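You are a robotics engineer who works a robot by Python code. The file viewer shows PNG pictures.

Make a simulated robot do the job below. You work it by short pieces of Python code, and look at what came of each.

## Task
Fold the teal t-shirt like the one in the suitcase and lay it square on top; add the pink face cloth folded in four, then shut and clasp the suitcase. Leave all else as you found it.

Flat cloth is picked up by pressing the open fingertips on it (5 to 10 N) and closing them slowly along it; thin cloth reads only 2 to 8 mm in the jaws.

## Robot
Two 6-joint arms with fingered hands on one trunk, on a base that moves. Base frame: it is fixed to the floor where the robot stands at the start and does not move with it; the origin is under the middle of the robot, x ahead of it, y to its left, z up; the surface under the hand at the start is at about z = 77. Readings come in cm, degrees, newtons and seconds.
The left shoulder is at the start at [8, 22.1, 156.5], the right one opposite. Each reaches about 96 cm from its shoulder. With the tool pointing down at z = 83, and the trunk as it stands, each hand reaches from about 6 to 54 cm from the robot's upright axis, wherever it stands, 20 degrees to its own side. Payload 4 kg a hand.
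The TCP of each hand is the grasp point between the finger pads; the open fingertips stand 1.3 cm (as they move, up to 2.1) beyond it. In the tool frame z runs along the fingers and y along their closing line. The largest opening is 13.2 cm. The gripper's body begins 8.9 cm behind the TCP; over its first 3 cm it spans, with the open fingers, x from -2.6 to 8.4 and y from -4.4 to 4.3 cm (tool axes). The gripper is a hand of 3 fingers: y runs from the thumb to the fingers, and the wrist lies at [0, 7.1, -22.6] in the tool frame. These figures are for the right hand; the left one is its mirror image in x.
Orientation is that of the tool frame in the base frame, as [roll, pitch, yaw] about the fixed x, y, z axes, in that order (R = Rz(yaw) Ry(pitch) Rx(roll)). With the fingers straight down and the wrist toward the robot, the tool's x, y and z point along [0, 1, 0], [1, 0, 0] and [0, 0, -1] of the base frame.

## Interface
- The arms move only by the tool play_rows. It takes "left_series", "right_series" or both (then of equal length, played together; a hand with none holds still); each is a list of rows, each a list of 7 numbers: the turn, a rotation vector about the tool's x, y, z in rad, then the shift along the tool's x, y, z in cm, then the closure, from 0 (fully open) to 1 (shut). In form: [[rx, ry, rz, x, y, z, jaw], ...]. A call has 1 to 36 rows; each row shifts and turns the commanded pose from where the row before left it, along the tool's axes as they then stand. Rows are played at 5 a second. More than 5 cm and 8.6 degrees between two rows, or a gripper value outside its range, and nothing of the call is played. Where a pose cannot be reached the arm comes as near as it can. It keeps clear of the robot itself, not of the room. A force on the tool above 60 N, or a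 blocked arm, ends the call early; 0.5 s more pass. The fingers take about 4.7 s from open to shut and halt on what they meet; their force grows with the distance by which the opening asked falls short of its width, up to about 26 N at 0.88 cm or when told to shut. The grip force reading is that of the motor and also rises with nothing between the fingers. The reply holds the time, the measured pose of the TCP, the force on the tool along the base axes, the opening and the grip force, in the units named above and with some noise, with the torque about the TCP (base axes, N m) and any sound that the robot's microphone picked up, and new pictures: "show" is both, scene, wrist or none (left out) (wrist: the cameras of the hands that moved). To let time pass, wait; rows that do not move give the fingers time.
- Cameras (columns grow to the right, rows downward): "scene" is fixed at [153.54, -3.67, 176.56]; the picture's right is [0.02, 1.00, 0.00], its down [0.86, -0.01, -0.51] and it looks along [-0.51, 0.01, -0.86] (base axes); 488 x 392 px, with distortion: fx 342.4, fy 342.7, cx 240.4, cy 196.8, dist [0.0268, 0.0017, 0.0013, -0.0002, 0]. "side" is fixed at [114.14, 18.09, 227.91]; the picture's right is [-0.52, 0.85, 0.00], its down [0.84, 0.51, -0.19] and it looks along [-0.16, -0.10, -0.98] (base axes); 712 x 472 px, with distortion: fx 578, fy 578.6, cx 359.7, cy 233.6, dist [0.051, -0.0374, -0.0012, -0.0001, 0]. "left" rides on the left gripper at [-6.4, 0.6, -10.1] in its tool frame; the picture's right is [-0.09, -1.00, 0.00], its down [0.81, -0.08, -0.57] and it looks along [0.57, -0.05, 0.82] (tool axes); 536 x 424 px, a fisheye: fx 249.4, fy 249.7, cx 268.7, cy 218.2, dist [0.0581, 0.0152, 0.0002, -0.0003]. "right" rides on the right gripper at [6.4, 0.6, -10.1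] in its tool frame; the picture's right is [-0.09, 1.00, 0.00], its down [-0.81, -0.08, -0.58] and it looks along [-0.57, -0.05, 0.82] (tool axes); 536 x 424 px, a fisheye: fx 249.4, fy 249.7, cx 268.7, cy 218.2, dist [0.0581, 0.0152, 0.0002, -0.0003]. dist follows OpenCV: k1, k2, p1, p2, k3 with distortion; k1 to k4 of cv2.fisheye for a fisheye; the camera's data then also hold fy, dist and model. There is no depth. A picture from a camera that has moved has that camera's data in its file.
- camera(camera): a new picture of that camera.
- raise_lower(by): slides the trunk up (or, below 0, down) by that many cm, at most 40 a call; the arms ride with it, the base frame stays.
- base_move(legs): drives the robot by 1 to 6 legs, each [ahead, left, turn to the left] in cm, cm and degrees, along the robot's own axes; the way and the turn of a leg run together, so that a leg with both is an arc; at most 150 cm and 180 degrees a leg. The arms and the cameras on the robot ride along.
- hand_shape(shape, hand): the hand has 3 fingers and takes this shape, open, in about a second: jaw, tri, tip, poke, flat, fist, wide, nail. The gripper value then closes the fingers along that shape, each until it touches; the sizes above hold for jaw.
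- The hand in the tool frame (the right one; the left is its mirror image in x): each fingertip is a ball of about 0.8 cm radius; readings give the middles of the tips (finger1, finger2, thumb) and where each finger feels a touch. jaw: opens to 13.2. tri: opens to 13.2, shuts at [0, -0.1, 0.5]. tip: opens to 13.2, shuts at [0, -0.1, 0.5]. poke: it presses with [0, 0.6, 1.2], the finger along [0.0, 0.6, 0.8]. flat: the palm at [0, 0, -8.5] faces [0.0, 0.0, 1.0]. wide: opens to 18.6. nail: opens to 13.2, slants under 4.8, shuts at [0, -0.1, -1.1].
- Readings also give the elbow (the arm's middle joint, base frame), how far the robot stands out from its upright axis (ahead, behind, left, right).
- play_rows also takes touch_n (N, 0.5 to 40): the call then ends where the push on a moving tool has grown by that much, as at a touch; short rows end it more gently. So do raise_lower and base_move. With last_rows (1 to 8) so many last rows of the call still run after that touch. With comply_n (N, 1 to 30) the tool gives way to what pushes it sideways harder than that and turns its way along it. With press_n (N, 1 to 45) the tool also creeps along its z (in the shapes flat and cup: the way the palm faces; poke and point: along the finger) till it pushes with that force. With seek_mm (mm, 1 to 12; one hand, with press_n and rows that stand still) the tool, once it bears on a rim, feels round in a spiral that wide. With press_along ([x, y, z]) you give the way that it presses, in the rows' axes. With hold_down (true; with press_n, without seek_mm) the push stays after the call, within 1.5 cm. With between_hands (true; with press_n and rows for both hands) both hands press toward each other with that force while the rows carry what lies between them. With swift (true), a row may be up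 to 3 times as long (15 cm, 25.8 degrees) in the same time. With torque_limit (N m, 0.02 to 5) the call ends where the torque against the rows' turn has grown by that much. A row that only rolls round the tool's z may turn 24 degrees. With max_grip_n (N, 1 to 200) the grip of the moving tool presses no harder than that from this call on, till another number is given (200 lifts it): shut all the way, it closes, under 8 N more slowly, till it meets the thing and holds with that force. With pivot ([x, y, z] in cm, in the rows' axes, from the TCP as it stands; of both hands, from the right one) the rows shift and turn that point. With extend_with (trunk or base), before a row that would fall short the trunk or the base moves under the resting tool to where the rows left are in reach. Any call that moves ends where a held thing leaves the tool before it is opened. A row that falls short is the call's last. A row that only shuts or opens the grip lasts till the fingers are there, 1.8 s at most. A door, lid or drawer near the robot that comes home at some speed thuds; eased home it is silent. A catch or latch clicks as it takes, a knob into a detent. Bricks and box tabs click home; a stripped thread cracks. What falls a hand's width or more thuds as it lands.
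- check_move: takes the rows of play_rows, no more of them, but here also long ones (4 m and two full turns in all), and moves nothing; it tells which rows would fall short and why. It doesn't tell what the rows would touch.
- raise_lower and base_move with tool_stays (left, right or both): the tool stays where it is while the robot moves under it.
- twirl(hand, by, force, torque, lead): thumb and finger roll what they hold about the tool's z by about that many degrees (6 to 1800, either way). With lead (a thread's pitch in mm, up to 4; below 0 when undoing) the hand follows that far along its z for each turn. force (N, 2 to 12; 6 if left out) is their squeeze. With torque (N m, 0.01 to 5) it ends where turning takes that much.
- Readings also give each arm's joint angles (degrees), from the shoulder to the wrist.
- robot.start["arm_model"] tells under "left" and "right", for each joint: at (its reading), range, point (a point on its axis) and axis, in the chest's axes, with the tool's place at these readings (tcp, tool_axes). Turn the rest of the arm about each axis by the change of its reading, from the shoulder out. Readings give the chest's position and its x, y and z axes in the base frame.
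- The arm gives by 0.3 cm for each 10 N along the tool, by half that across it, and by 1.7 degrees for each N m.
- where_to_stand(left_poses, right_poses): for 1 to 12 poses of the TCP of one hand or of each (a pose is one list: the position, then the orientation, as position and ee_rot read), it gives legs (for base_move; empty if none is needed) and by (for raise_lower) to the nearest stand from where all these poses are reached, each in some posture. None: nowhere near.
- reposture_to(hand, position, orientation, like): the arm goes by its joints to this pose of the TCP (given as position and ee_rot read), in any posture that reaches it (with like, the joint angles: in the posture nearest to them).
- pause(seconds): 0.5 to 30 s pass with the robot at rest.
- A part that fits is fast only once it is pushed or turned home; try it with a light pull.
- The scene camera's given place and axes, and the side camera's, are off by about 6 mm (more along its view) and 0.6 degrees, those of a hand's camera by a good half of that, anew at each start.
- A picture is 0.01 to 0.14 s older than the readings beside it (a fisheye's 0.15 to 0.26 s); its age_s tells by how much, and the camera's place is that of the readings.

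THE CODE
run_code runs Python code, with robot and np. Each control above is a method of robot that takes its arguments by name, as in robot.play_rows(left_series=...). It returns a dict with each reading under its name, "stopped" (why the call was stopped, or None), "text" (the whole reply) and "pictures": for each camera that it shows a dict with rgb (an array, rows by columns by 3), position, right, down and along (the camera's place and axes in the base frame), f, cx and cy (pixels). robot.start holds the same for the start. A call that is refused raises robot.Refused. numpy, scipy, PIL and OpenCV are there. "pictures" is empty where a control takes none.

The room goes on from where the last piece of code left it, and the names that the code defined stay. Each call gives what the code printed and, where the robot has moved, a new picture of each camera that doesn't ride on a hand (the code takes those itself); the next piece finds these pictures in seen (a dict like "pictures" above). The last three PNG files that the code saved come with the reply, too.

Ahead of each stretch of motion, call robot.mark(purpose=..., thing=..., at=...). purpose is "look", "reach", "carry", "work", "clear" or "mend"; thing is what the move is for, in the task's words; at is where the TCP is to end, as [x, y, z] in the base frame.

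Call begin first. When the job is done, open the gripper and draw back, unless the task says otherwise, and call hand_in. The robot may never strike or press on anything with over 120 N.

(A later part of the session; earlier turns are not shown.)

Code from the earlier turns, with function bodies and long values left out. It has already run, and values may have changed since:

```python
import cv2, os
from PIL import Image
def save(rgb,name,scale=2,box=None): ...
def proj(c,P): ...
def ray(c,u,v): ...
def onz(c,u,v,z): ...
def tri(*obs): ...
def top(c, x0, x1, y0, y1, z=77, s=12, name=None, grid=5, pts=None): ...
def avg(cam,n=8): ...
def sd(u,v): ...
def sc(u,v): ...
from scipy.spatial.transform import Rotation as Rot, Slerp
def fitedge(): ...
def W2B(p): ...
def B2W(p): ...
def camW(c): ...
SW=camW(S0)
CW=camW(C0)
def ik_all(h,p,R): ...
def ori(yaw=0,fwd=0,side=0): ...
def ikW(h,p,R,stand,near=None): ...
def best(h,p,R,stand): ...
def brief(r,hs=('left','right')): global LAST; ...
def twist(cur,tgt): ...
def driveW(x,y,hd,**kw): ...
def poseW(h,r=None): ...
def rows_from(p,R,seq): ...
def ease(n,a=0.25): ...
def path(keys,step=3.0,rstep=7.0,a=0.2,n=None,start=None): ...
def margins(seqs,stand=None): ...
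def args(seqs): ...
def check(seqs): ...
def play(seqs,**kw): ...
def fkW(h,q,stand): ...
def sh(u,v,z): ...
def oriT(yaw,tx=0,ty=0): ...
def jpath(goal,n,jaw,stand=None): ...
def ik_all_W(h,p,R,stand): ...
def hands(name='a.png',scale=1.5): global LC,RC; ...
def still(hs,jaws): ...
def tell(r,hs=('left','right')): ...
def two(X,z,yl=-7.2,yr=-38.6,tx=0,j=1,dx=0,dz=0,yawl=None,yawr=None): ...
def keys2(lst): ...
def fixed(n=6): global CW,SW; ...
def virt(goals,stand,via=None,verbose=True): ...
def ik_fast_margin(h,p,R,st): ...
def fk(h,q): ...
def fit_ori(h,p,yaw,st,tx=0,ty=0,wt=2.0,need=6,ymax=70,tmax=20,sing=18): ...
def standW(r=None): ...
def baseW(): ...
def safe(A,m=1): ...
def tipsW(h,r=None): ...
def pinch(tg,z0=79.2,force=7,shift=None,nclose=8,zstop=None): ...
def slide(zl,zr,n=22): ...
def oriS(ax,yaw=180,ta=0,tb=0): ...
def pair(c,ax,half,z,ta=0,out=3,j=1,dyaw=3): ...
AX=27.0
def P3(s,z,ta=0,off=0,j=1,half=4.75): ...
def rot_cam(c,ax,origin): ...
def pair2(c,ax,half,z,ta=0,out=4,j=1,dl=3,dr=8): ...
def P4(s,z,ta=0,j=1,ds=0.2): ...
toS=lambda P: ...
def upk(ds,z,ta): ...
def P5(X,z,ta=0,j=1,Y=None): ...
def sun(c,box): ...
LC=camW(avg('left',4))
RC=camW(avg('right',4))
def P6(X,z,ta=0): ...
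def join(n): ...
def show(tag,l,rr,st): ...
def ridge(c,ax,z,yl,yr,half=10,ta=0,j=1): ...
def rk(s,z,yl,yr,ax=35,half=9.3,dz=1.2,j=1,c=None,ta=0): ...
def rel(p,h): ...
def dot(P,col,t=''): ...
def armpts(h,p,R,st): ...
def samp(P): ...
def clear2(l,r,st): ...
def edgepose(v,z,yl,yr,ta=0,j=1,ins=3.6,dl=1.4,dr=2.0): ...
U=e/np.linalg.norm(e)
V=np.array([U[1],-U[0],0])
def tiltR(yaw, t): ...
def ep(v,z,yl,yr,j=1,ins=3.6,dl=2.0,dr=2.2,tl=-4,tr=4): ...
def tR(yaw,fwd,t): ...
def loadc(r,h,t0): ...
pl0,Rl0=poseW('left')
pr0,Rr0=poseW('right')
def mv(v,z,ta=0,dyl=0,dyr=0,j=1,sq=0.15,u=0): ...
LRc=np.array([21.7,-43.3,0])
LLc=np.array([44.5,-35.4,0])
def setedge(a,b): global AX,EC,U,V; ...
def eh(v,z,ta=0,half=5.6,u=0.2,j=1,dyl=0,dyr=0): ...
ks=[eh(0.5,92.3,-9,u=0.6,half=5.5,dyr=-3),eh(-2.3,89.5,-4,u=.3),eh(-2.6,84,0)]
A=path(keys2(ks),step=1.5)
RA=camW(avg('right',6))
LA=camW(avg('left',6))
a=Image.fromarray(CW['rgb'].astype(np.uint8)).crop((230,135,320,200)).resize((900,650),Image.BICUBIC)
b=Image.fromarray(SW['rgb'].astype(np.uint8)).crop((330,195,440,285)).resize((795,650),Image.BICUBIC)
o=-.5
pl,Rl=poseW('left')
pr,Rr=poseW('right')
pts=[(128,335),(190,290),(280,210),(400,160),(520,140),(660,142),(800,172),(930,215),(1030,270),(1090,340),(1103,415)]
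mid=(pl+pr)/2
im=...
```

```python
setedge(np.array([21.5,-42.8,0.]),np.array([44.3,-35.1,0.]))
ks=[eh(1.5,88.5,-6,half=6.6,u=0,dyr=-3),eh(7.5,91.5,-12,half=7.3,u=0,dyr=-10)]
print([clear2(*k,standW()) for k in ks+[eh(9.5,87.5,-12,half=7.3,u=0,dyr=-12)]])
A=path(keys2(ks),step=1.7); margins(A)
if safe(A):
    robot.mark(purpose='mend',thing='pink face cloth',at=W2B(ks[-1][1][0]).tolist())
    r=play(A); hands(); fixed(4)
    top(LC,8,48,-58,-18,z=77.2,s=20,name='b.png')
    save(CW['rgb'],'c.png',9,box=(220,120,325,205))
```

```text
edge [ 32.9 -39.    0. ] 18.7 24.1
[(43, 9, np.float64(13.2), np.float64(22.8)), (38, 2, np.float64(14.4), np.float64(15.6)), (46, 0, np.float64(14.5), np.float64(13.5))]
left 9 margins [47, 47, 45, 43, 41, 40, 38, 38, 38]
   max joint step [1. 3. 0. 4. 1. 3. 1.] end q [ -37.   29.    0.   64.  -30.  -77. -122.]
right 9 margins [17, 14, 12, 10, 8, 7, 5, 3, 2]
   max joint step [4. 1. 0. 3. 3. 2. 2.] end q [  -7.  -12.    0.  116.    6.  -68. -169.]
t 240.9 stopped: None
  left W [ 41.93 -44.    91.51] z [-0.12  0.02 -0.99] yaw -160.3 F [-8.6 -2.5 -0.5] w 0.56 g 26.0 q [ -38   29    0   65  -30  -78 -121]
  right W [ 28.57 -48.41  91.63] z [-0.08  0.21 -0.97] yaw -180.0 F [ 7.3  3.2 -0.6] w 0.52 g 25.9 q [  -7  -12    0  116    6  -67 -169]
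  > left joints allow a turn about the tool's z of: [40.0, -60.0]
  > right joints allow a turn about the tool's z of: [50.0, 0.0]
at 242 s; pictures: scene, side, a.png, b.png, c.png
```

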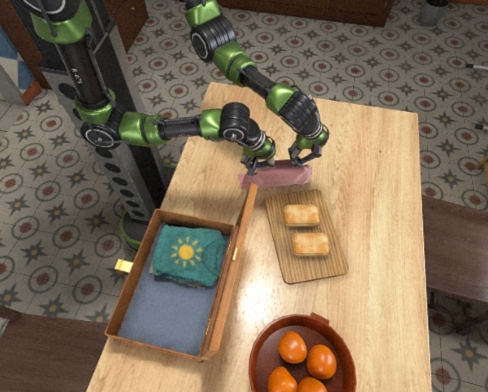

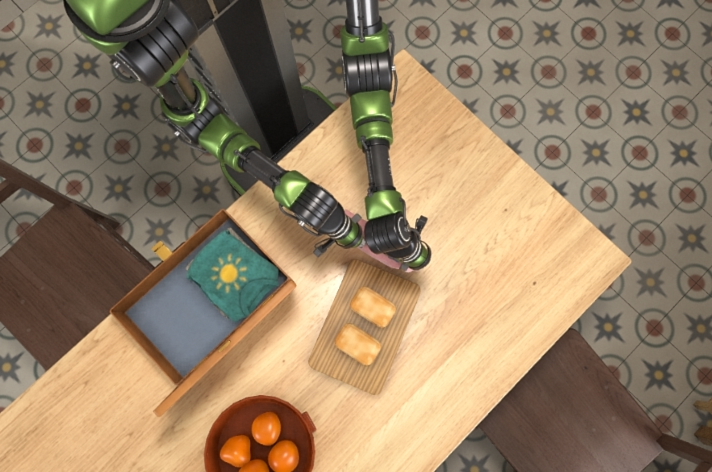

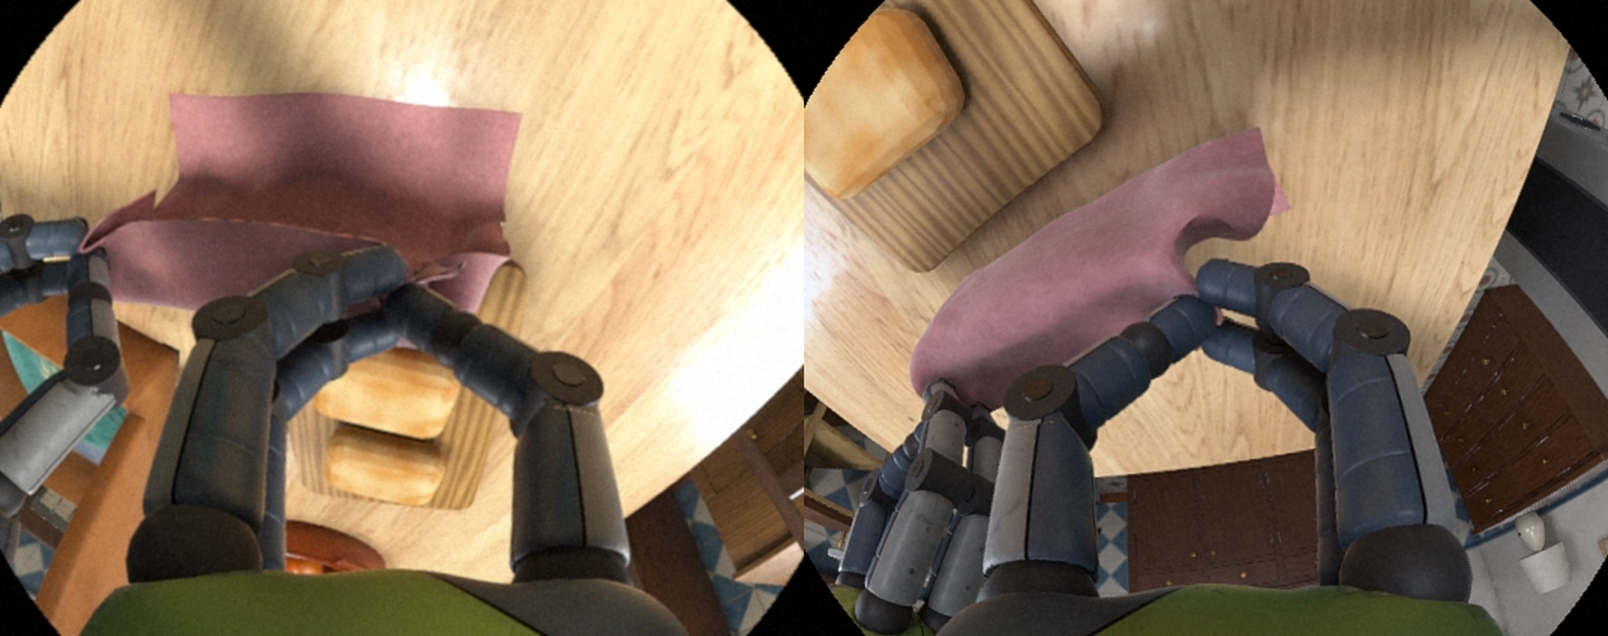

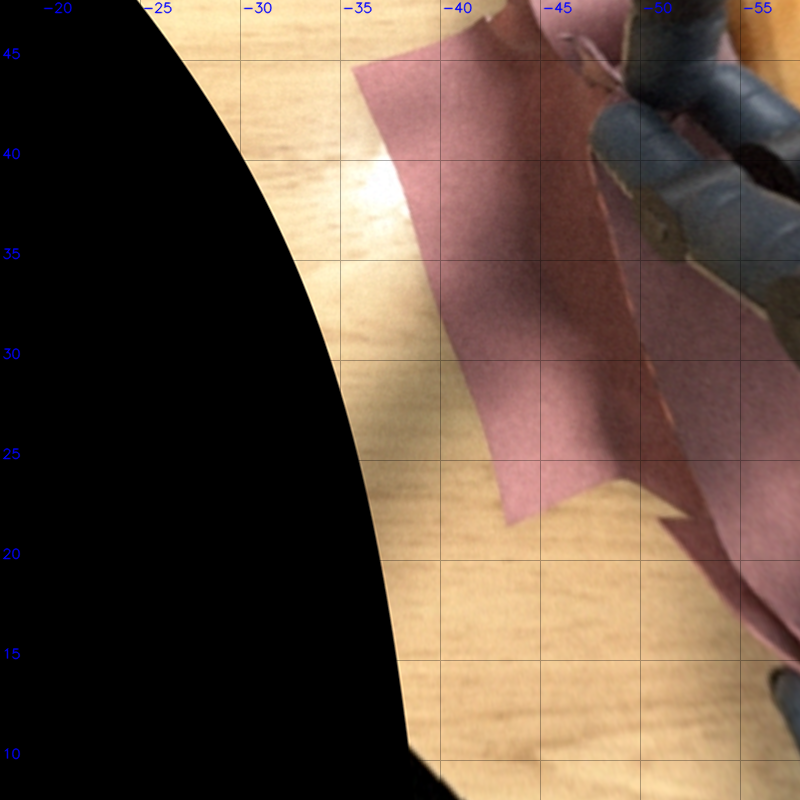

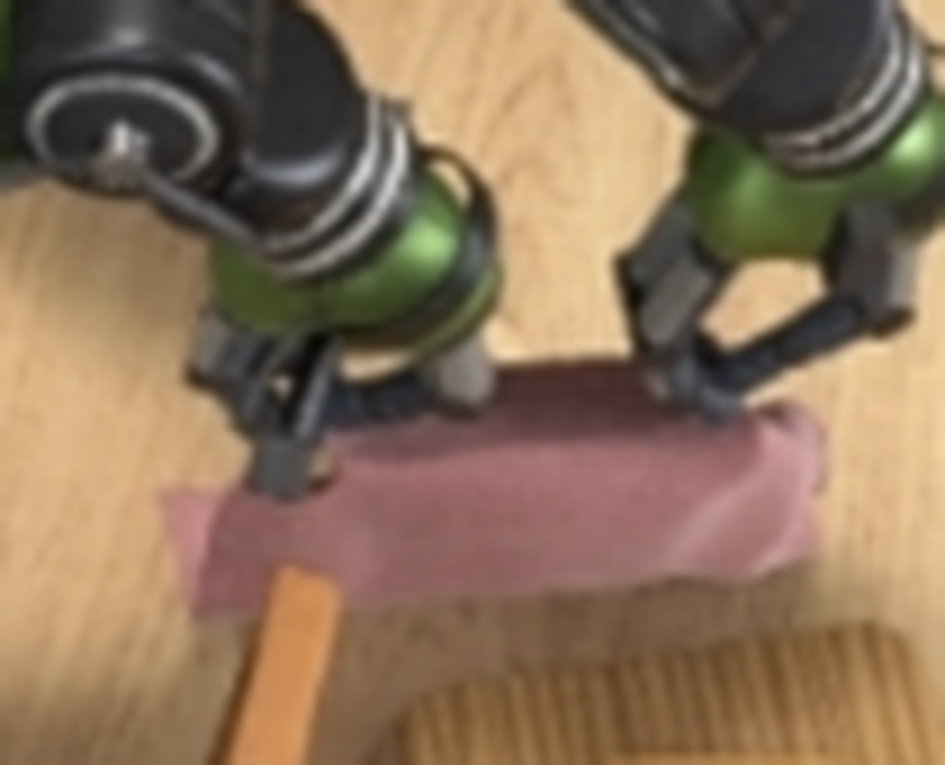

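```python
setedge(np.array([21.7,-43.3,0.]),np.array([44.6,-35.5,0.]))
ks=[eh(8.3,87.6,-10,half=6.7,u=-0.6,dyr=-12),eh(6.0,83.6,-5,half=6.7,u=-1.0,dyr=-8),eh(2.8,80.3,0,half=6.7,u=0.2,dyr=-3)]
print([clear2(*k,standW()) for k in ks])
A=path(keys2(ks),step=1.3); margins(A)
if safe(A,0):
    robot.mark(purpose='work',thing='pink face cloth',at=W2B(ks[-1][1][0]).tolist())
    r=play(A); hands(); fixed(4)
    top(RC,10,50,-60,-20,z=77.3,s=20,name='b.png')
    a=Image.fromarray(CW['rgb'].astype(np.uint8)).crop((230,135,320,200)).resize((900,650),Image.BICUBIC)
    b=Image.fromarray(SW['rgb'].astype(np.uint8)).crop((330,195,440,285)).resize((795,650),Image.BICUBIC)
    Image.fromarray(np.hstack([np.array(a),np.array(b)])).save('c.png')
```

```text
edge [ 33.2 -39.4   0. ] 18.8 24.2
[(44, 3, np.float64(13.4), np.float64(14.8)), (52, 6, np.float64(13.6), np.float64(18.1)), (56, 13, np.float64(13.5), np.float64(22.4))]
left 13 margins [38, 39, 42, 43, 45, 47, 49, 51, 54, 56, 56, 56, 56]
   max joint step [1. 2. 0. 2. 1. 2. 2.] end q [ -31.   19.    0.   61.  -26.  -54. -116.]
right 13 margins [2, 2, 2, 3, 3, 3, 5, 6, 7, 9, 10, 12, 13]
   max joint step [2. 1. 0. 2. 2. 2. 2.] end q [ -22.  -11.    0.   96.  -12.  -48. -159.]
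t 244.7 stopped: None
  left W [ 40.8  -39.76  80.27] z [-0.04 -0.18 -0.98] yaw -161.6 F [-5.3 -1.1  0.4] w 0.56 g 25.5 q [ -32   19    0   61  -26  -54 -116]
  right W [ 27.72 -44.17  80.28] z [-0.03  0.01 -1.  ] yaw -173.4 F [ 4.4  1.6 -0.5] w 0.52 g 26.1 q [ -22  -12    0   97  -12  -48 -159]
  > left joints allow a turn about the tool's z of: [30.0, -70.0]
  > right joints allow a turn about the tool's z of: [40.0, 0.0]
at 245 s; pictures: scene, side, a.png, b.png, c.png
```

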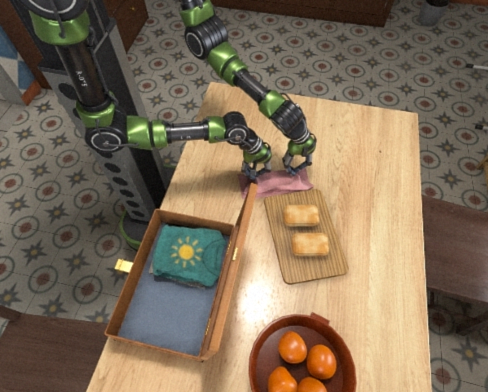

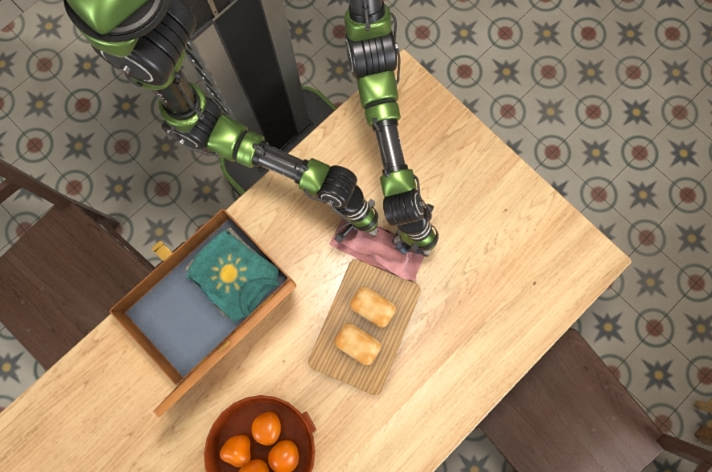

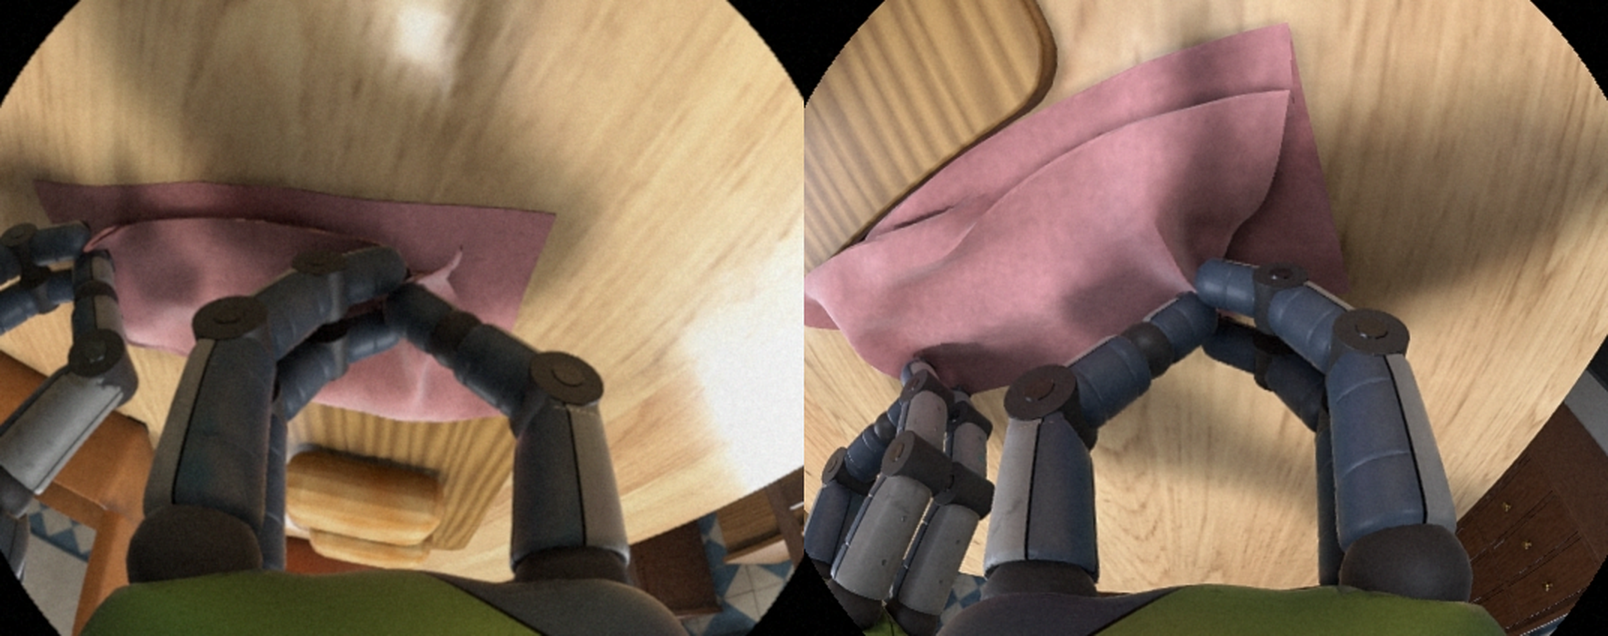

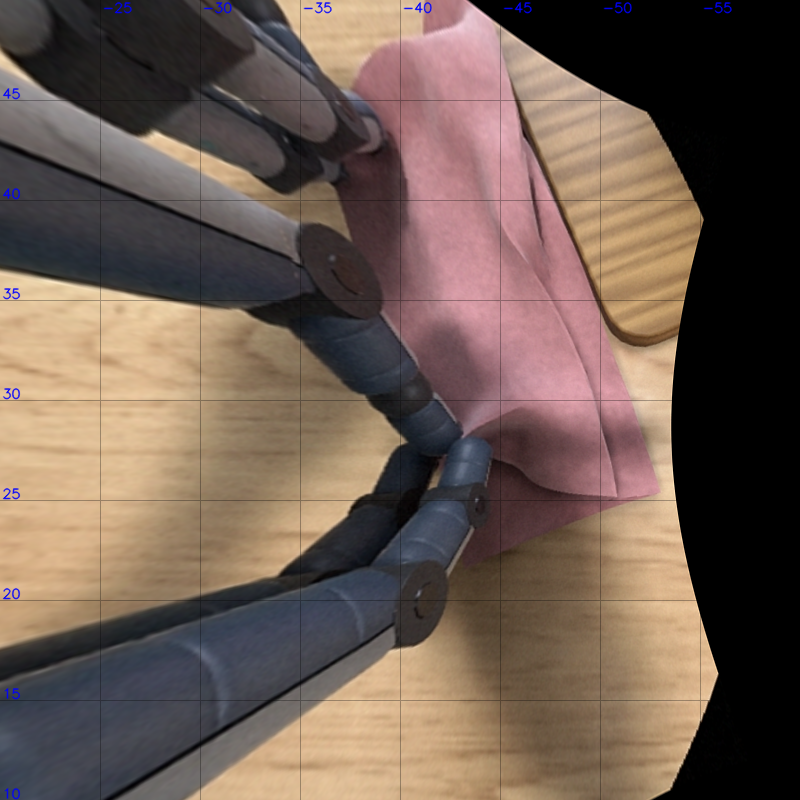

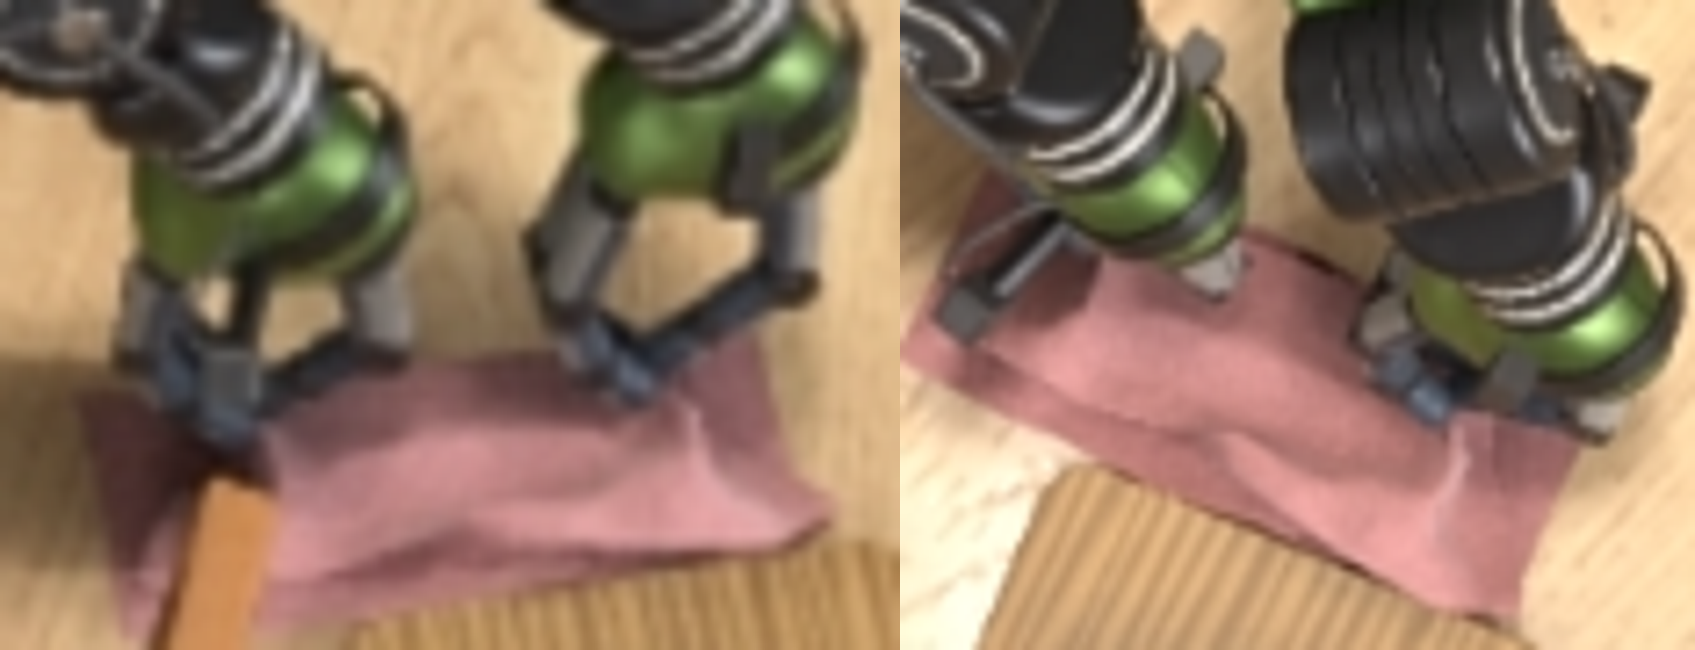

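```python
a=onz(LC,35/1.5-.5,180/1.5-.5,77.2); b=onz(LC,556/1.5-.5,213/1.5-.5,77.2); print(a,b); setedge(a,b)
robot.mark(purpose='work',thing='pink face cloth',at=W2B(eh(2.2-6,78.4,half=6.5,u=0.2)[1][0]).tolist())
ks=[eh(2.2,z,0,half=6.5,u=0.2,dyr=-3) for z in (79.6,79.2,78.9,78.6,78.3,78.0)]
r=play(keys2(ks),touch_n=3.5)
print(tipsW('left'),tipsW('right'))
```

```text
[ 22.14275516 -43.05837545  77.2       ] [ 44.41519199 -35.4363429   77.2       ]
edge [ 33.3 -39.2   0. ] 18.9 23.5
t 246.7 stopped: stopped in row 6 (left hand): the force on the tool changed by as much as was asked; the commanded pose now lies on the row's line, as far along as the tool got
  left W [ 40.46 -39.    78.7 ] z [-0.04 -0.18 -0.98] yaw -161.7 F [-2.   0.4  1.2] w 0.6 g 26.2 q [ -31   18    0   59  -27  -51 -115]
  right W [ 27.93 -43.33  78.55] z [-0.03  0.01 -1.  ] yaw -173.3 F [1.  0.8 0.8] w 0.48 g 25.8 q [ -24  -10    0   92  -14  -46 -156]
  > left joints allow a turn about the tool's z of: [30.0, -70.0]
  > right joints allow a turn about the tool's z of: [40.0, 0.0]
  > stopped in row 6 (left hand): the force on the tool changed by as much as was asked; the commanded pose now lies on the row's line, as far along as the tool got
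[[ 39.41594412 -38.13194063  78.34071597]
 [ 40.20269664 -40.34297399  78.67426055]
 [ 40.73353499 -38.90996913  78.76205426]] [[ 27.58244152 -44.55325191  78.21999254]
 [ 27.33401777 -42.17641517  78.26829095]
 [ 28.30481029 -43.26336062  78.48899775]]
at 247 s; pictures: scene, side
```

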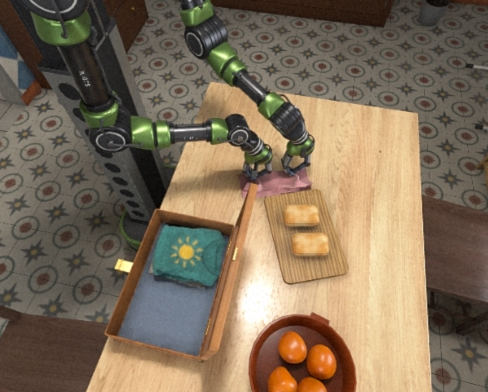

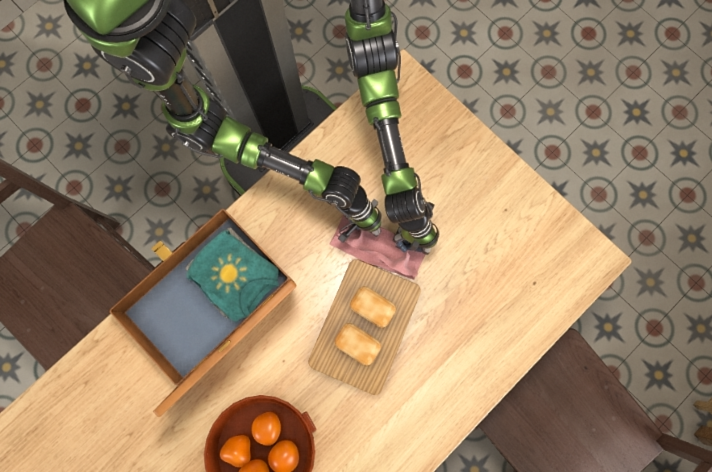

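```python
pl,Rl=poseW('left'); pr,Rr=poseW('right'); m=(pl+pr)/2
def rig(d,ang):
    Z=Rot.from_euler('z',ang,degrees=True).as_matrix()
    return (m+Z@(pl-m)-d*V,Z@Rl,1),(m+Z@(pr-m)-d*V,Z@Rr,1)
A=path(keys2([rig(6,-3)]),step=1.0); margins(A)
for h in A: A[h]=[(poseW(h)[0],poseW(h)[1],1)]*2+A[h]
r=play(A,press_n=4); hands(); fixed(4)
top(LC,10,50,-55,-15,z=77.2,s=20,name='b.png')
a=Image.fromarray(CW['rgb'].astype(np.uint8)).crop((230,130,320,195)).resize((900,650),Image.BICUBIC)
b=Image.fromarray(SW['rgb'].astype(np.uint8)).crop((330,185,440,275)).resize((795,650),Image.BICUBIC)
Image.fromarray(np.hstack([np.array(a),np.array(b)])).save('c.png')
```

```text
left 8 margins [56, 54, 52, 51, 49, 48, 46, 45]
   max joint step [1. 1. 0. 2. 1. 0. 2.] end q [ -25.   11.    0.   70.  -21.  -50. -126.]
right 8 margins [16, 19, 22, 25, 28, 30, 33, 34]
   max joint step [2. 0. 0. 0. 2. 1. 3.] end q [ -36.   -8.    0.   90.  -24.  -51. -138.]
t 249.4 stopped: None
  left W [ 38.75 -33.91  78.57] z [-0.05 -0.18 -0.98] yaw -164.6 F [-2.6 -2.5  8.2] w 0.6 g 26.1 q [ -26   11    0   69  -21  -50 -125]
  right W [ 25.91 -37.42  78.46] z [-0.02  0.01 -1.  ] yaw -175.8 F [ 2.2 -0.6  3.6] w 0.48 g 26.1 q [ -36   -8    0   90  -25  -50 -138]
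  > left joints allow a turn about the tool's z of: [30.0, -110.0]
  > right joints allow a turn about the tool's z of: [30.0, -20.0]
at 249 s; pictures: scene, side, a.png, b.png, c.png
```

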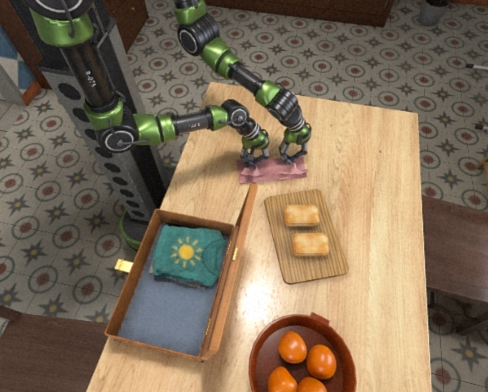

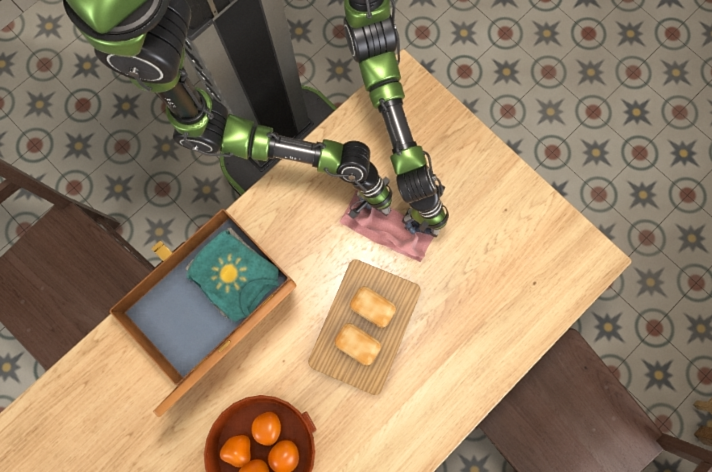

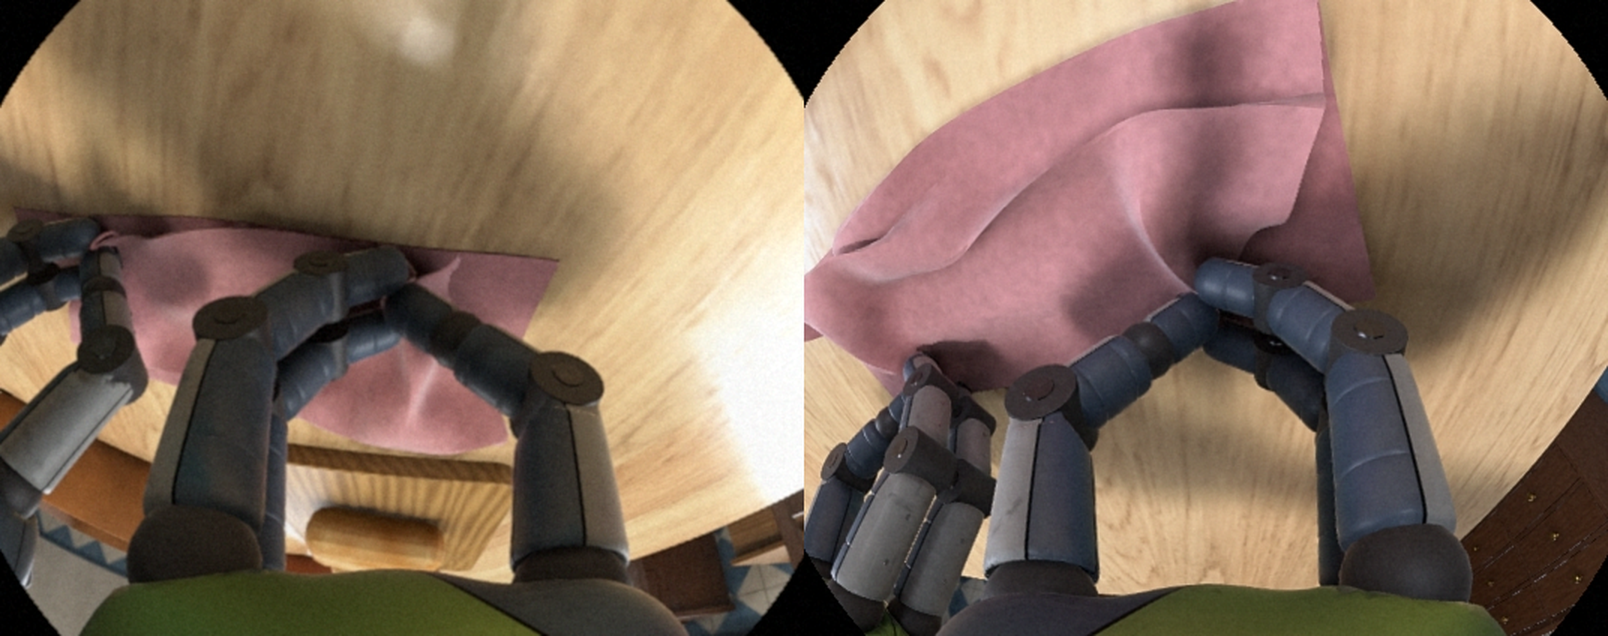

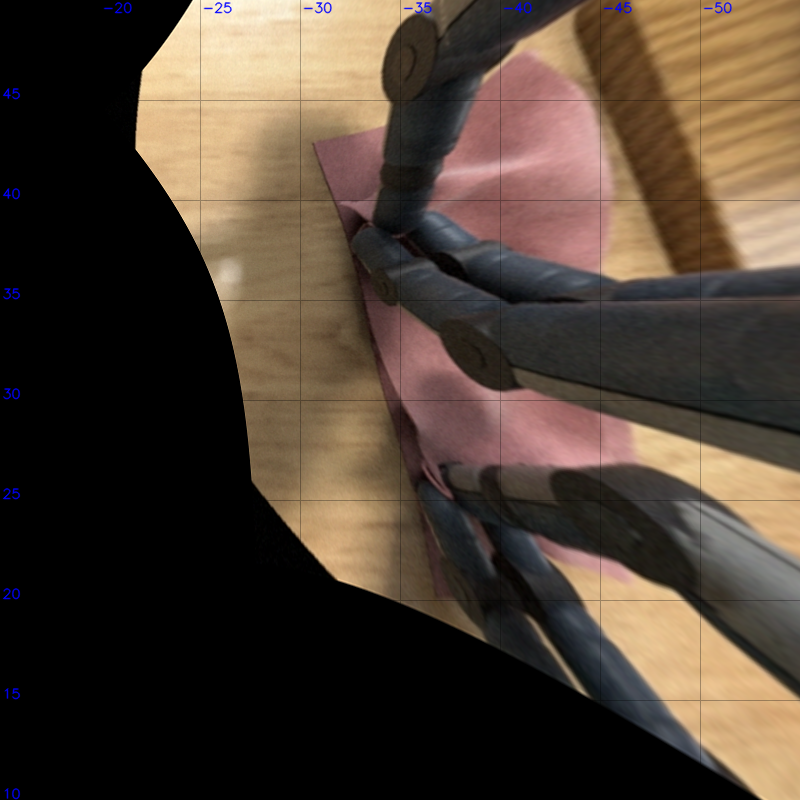

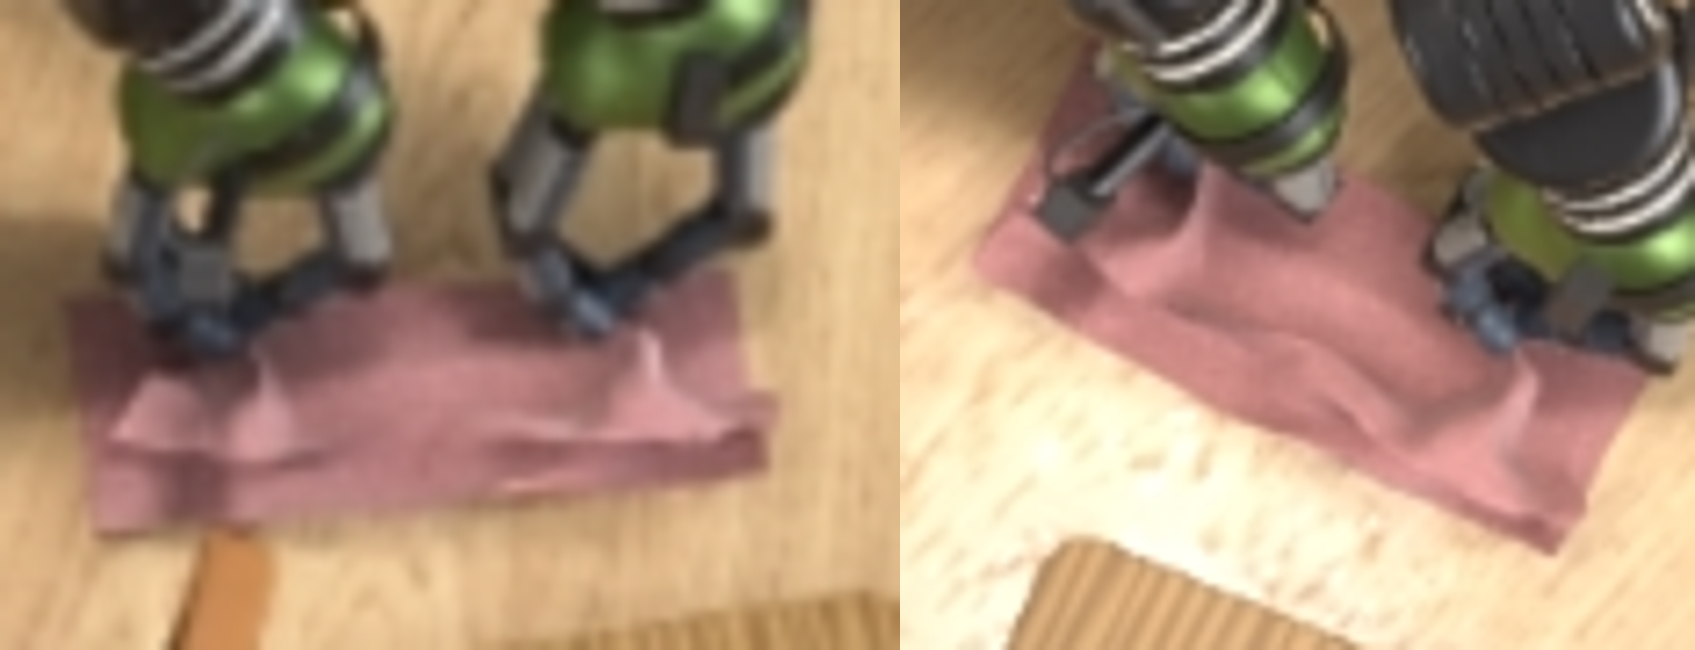

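```python
a=onz(LC,14/1.5-.5,207/1.5-.5,77.2); b=onz(LC,559/1.5-.5,260/1.5-.5,77.2); a2=onz(RC,(1374-804)/1.5-.5,300/1.5-.5,77.2); print(a,b,a2); setedge((a+a2)/2,b)
print('now v,u',[(round((poseW(h)[0]-EC)@V,1),round((poseW(h)[0]-EC)@U,1)) for h in ('left','right')])
hf=6.55
ks=[eh(1.8,82.5,0,half=hf,u=0.3,dyr=-2),eh(2.2,87.6,-5,half=hf,u=0.2,dyr=-2),eh(3.4,84.5,-4,half=hf,u=0,dyr=-2),eh(3.2,82.0,-2,half=hf,u=0,dyr=-2),eh(2.3,79.7,0,half=hf,u=0.2,dyr=-2)]
A=path(keys2(ks),step=1.3,a=0.12); margins(A)
if safe(A):
    robot.mark(purpose='work',thing='pink face cloth',at=W2B(ks[-1][1][0]).tolist())
    r=play(A); hands(); fixed(4)
    top(LC,10,50,-55,-15,z=77.2,s=20,name='b.png')
    a=Image.fromarray(CW['rgb'].astype(np.uint8)).crop((230,130,320,195)).resize((900,650),Image.BICUBIC)
    b=Image.fromarray(SW['rgb'].astype(np.uint8)).crop((330,185,440,275)).resize((795,650),Image.BICUBIC)
    Image.fromarray(np.hstack([np.array(a),np.array(b)])).save('c.png')
```

```text
[ 20.16643521 -36.80163477  77.2       ] [ 42.82044754 -30.6209505   77.2       ] [ 19.631084   -36.93793374  77.2       ]
edge [ 31.4 -33.7   0. ] 15.2 23.8
now v,u [(np.float64(2.1), np.float64(7.1)), (np.float64(2.1), np.float64(-6.2))]
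left 15 margins [45, 44, 43, 42, 41, 40, 40, 40, 41, 42, 43, 44, 45, 45, 44]
   max joint step [1. 1. 0. 3. 1. 4. 2.] end q [ -26.   11.    0.   71.  -21.  -52. -127.]
right 15 margins [33, 32, 31, 30, 28, 26, 25, 24, 23, 23, 24, 26, 28, 31, 32]
   max joint step [1. 1. 0. 3. 2. 3. 3.] end q [ -35.   -9.    0.   93.  -23.  -52. -140.]
t 253.8 stopped: None
  left W [ 38.35 -33.98  79.4 ] z [-0.06 -0.17 -0.98] yaw -165.3 F [-1.7  1.2  0.4] w 0.6 g 26.1 q [ -26   10    0   71  -21  -52 -127]
  right W [ 25.73 -37.7   79.54] z [-0.03  0.02 -1.  ] yaw -176.1 F [ 1.3  0.4 -0.5] w 0.48 g 26.4 q [ -35   -9    0   93  -23  -52 -139]
  > left joints allow a turn about the tool's z of: [30.0, -120.0]
  > right joints allow a turn about the tool's z of: [30.0, -20.0]
at 254 s; pictures: scene, side, a.png, b.png, c.png
```

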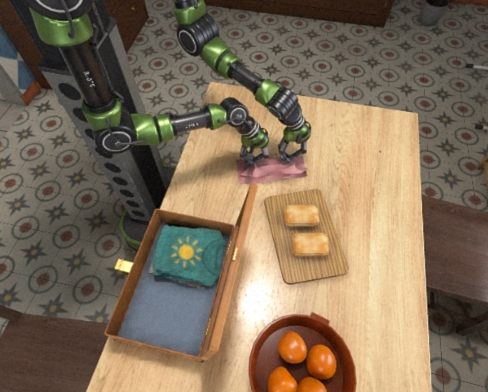

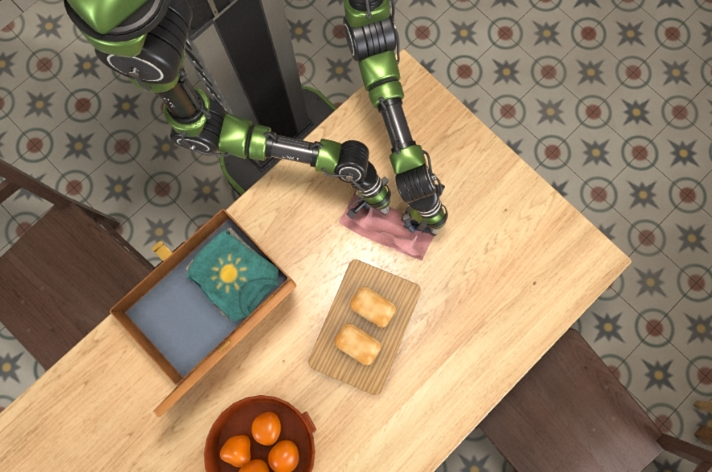

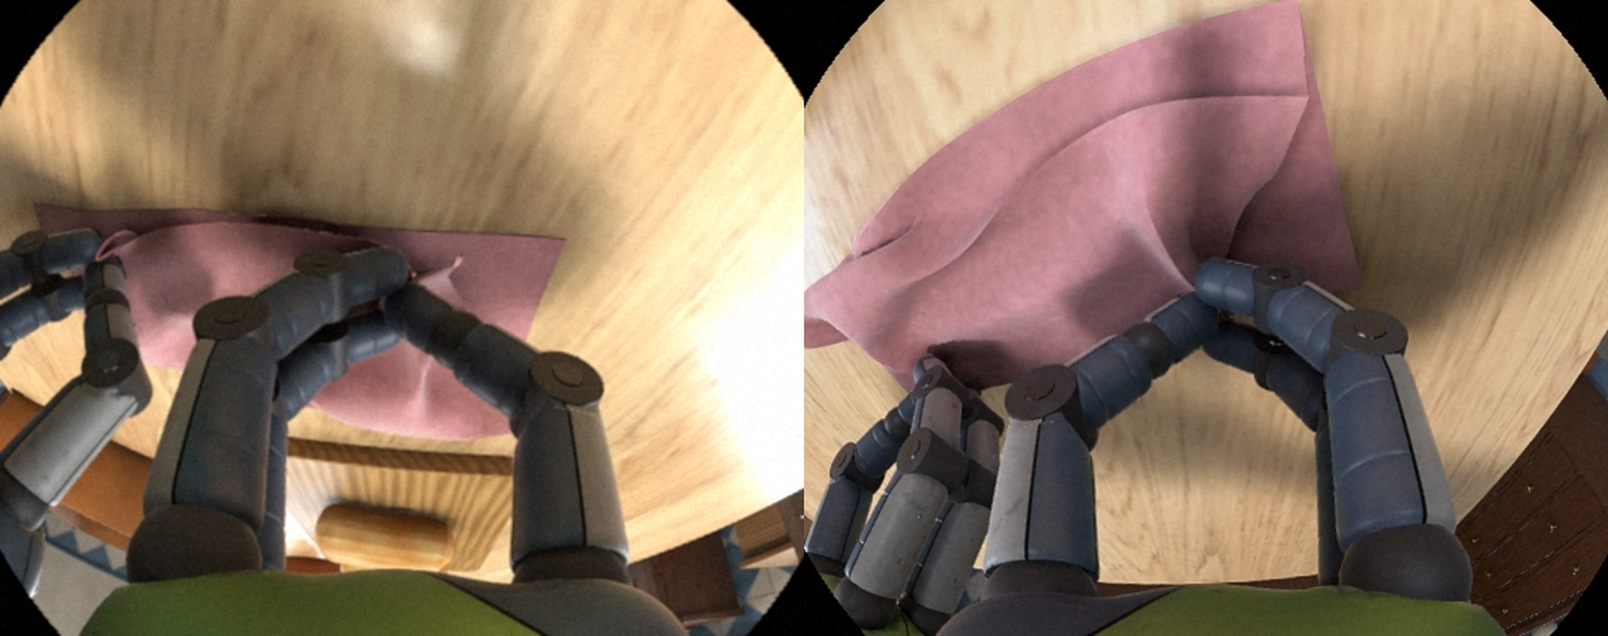

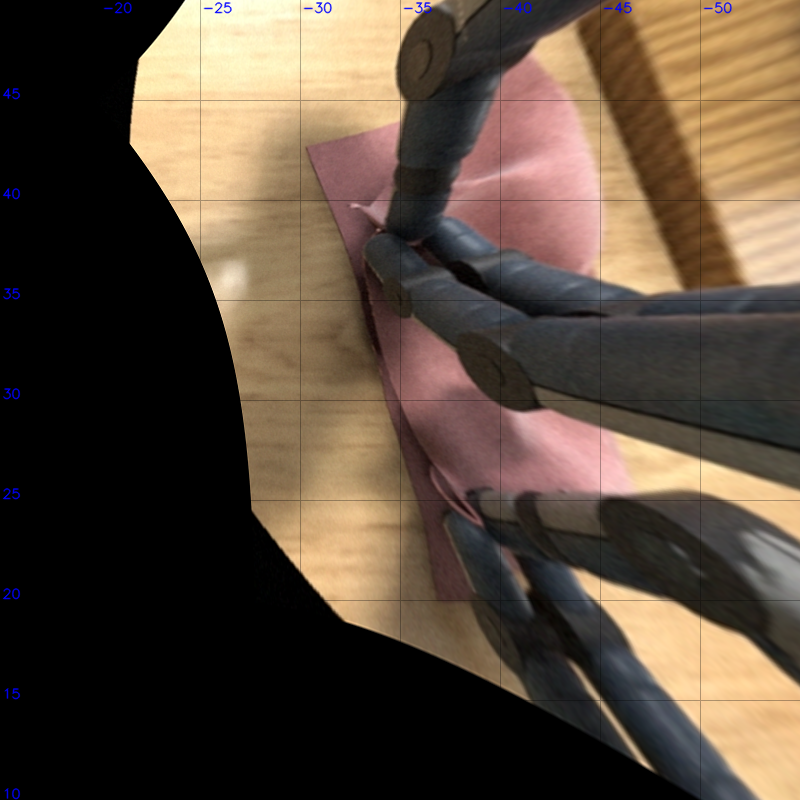

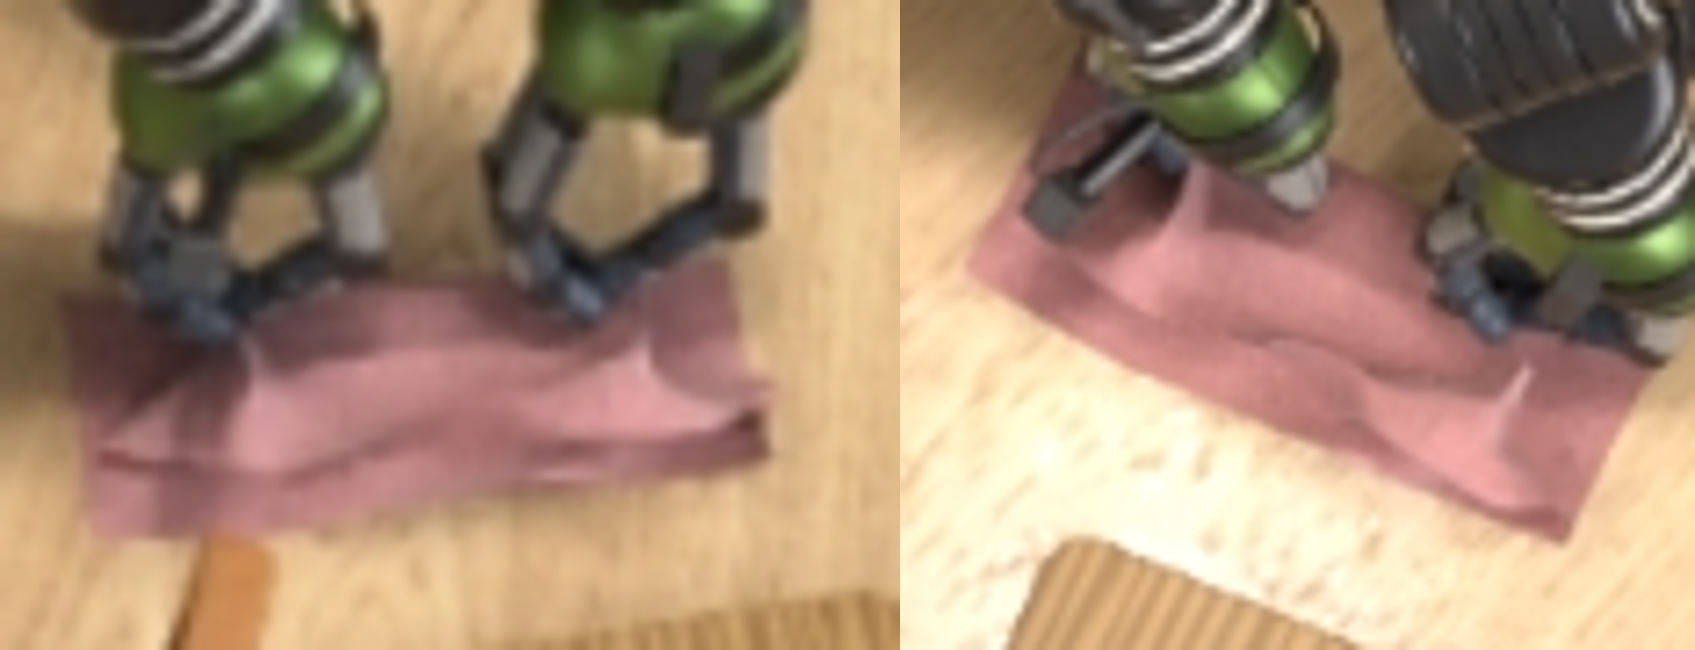

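```python
ks=[eh(3.5,85.5,-4,half=hf,u=0.2,dyr=-3),eh(9,90.3,-12,half=hf,u=0.2,dyr=-6),eh(13.6,88.2,-14,half=hf,u=0.2,dyr=-9)]
print([clear2(*k,standW()) for k in ks])
A=path(keys2(ks),step=1.7,a=0.15); margins(A)
if safe(A):
    robot.mark(purpose='mend',thing='pink face cloth',at=W2B(ks[-1][1][0]).tolist())
    r=play(A); hands(); fixed(4)
    top(LC,10,50,-55,-15,z=77.2,s=20,name='b.png')
    save(CW['rgb'],'c.png',9,box=(220,120,325,205))
```

```text
[(42, 24, np.float64(12.3), np.float64(27.2)), (38, 10, np.float64(12.9), np.float64(19.8)), (43, 3, np.float64(13.1), np.float64(14.7))]
left 13 margins [44, 43, 43, 42, 42, 42, 42, 40, 39, 39, 40, 42, 43]
   max joint step [2. 3. 0. 6. 2. 3. 2.] end q [ -39.   31.    0.   55.  -32.  -72. -120.]
right 13 margins [31, 29, 27, 25, 23, 21, 17, 14, 11, 9, 7, 4, 3]
   max joint step [4. 1. 0. 3. 4. 2. 3.] end q [  -5.  -12.    0.  110.    7.  -62. -168.]
t 257.6 stopped: None
  left W [ 41.39 -45.17  88.19] z [-0.12  0.06 -0.99] yaw -163.8 F [-1.2  0.7 -0.9] w 0.6 g 26.2 q [ -39   31    0   56  -32  -72 -120]
  right W [ 28.88 -48.44  88.2 ] z [-0.09  0.25 -0.96] yaw 178.1 F [-0.2  0.5 -0.7] w 0.48 g 25.7 q [  -6  -12    0  110    7  -62 -168]
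  > left joints allow a turn about the tool's z of: [40.0, -40.0]
  > right joints allow a turn about the tool's z of: [40.0, 0.0]
at 258 s; pictures: scene, side, a.png, b.png, c.png
```

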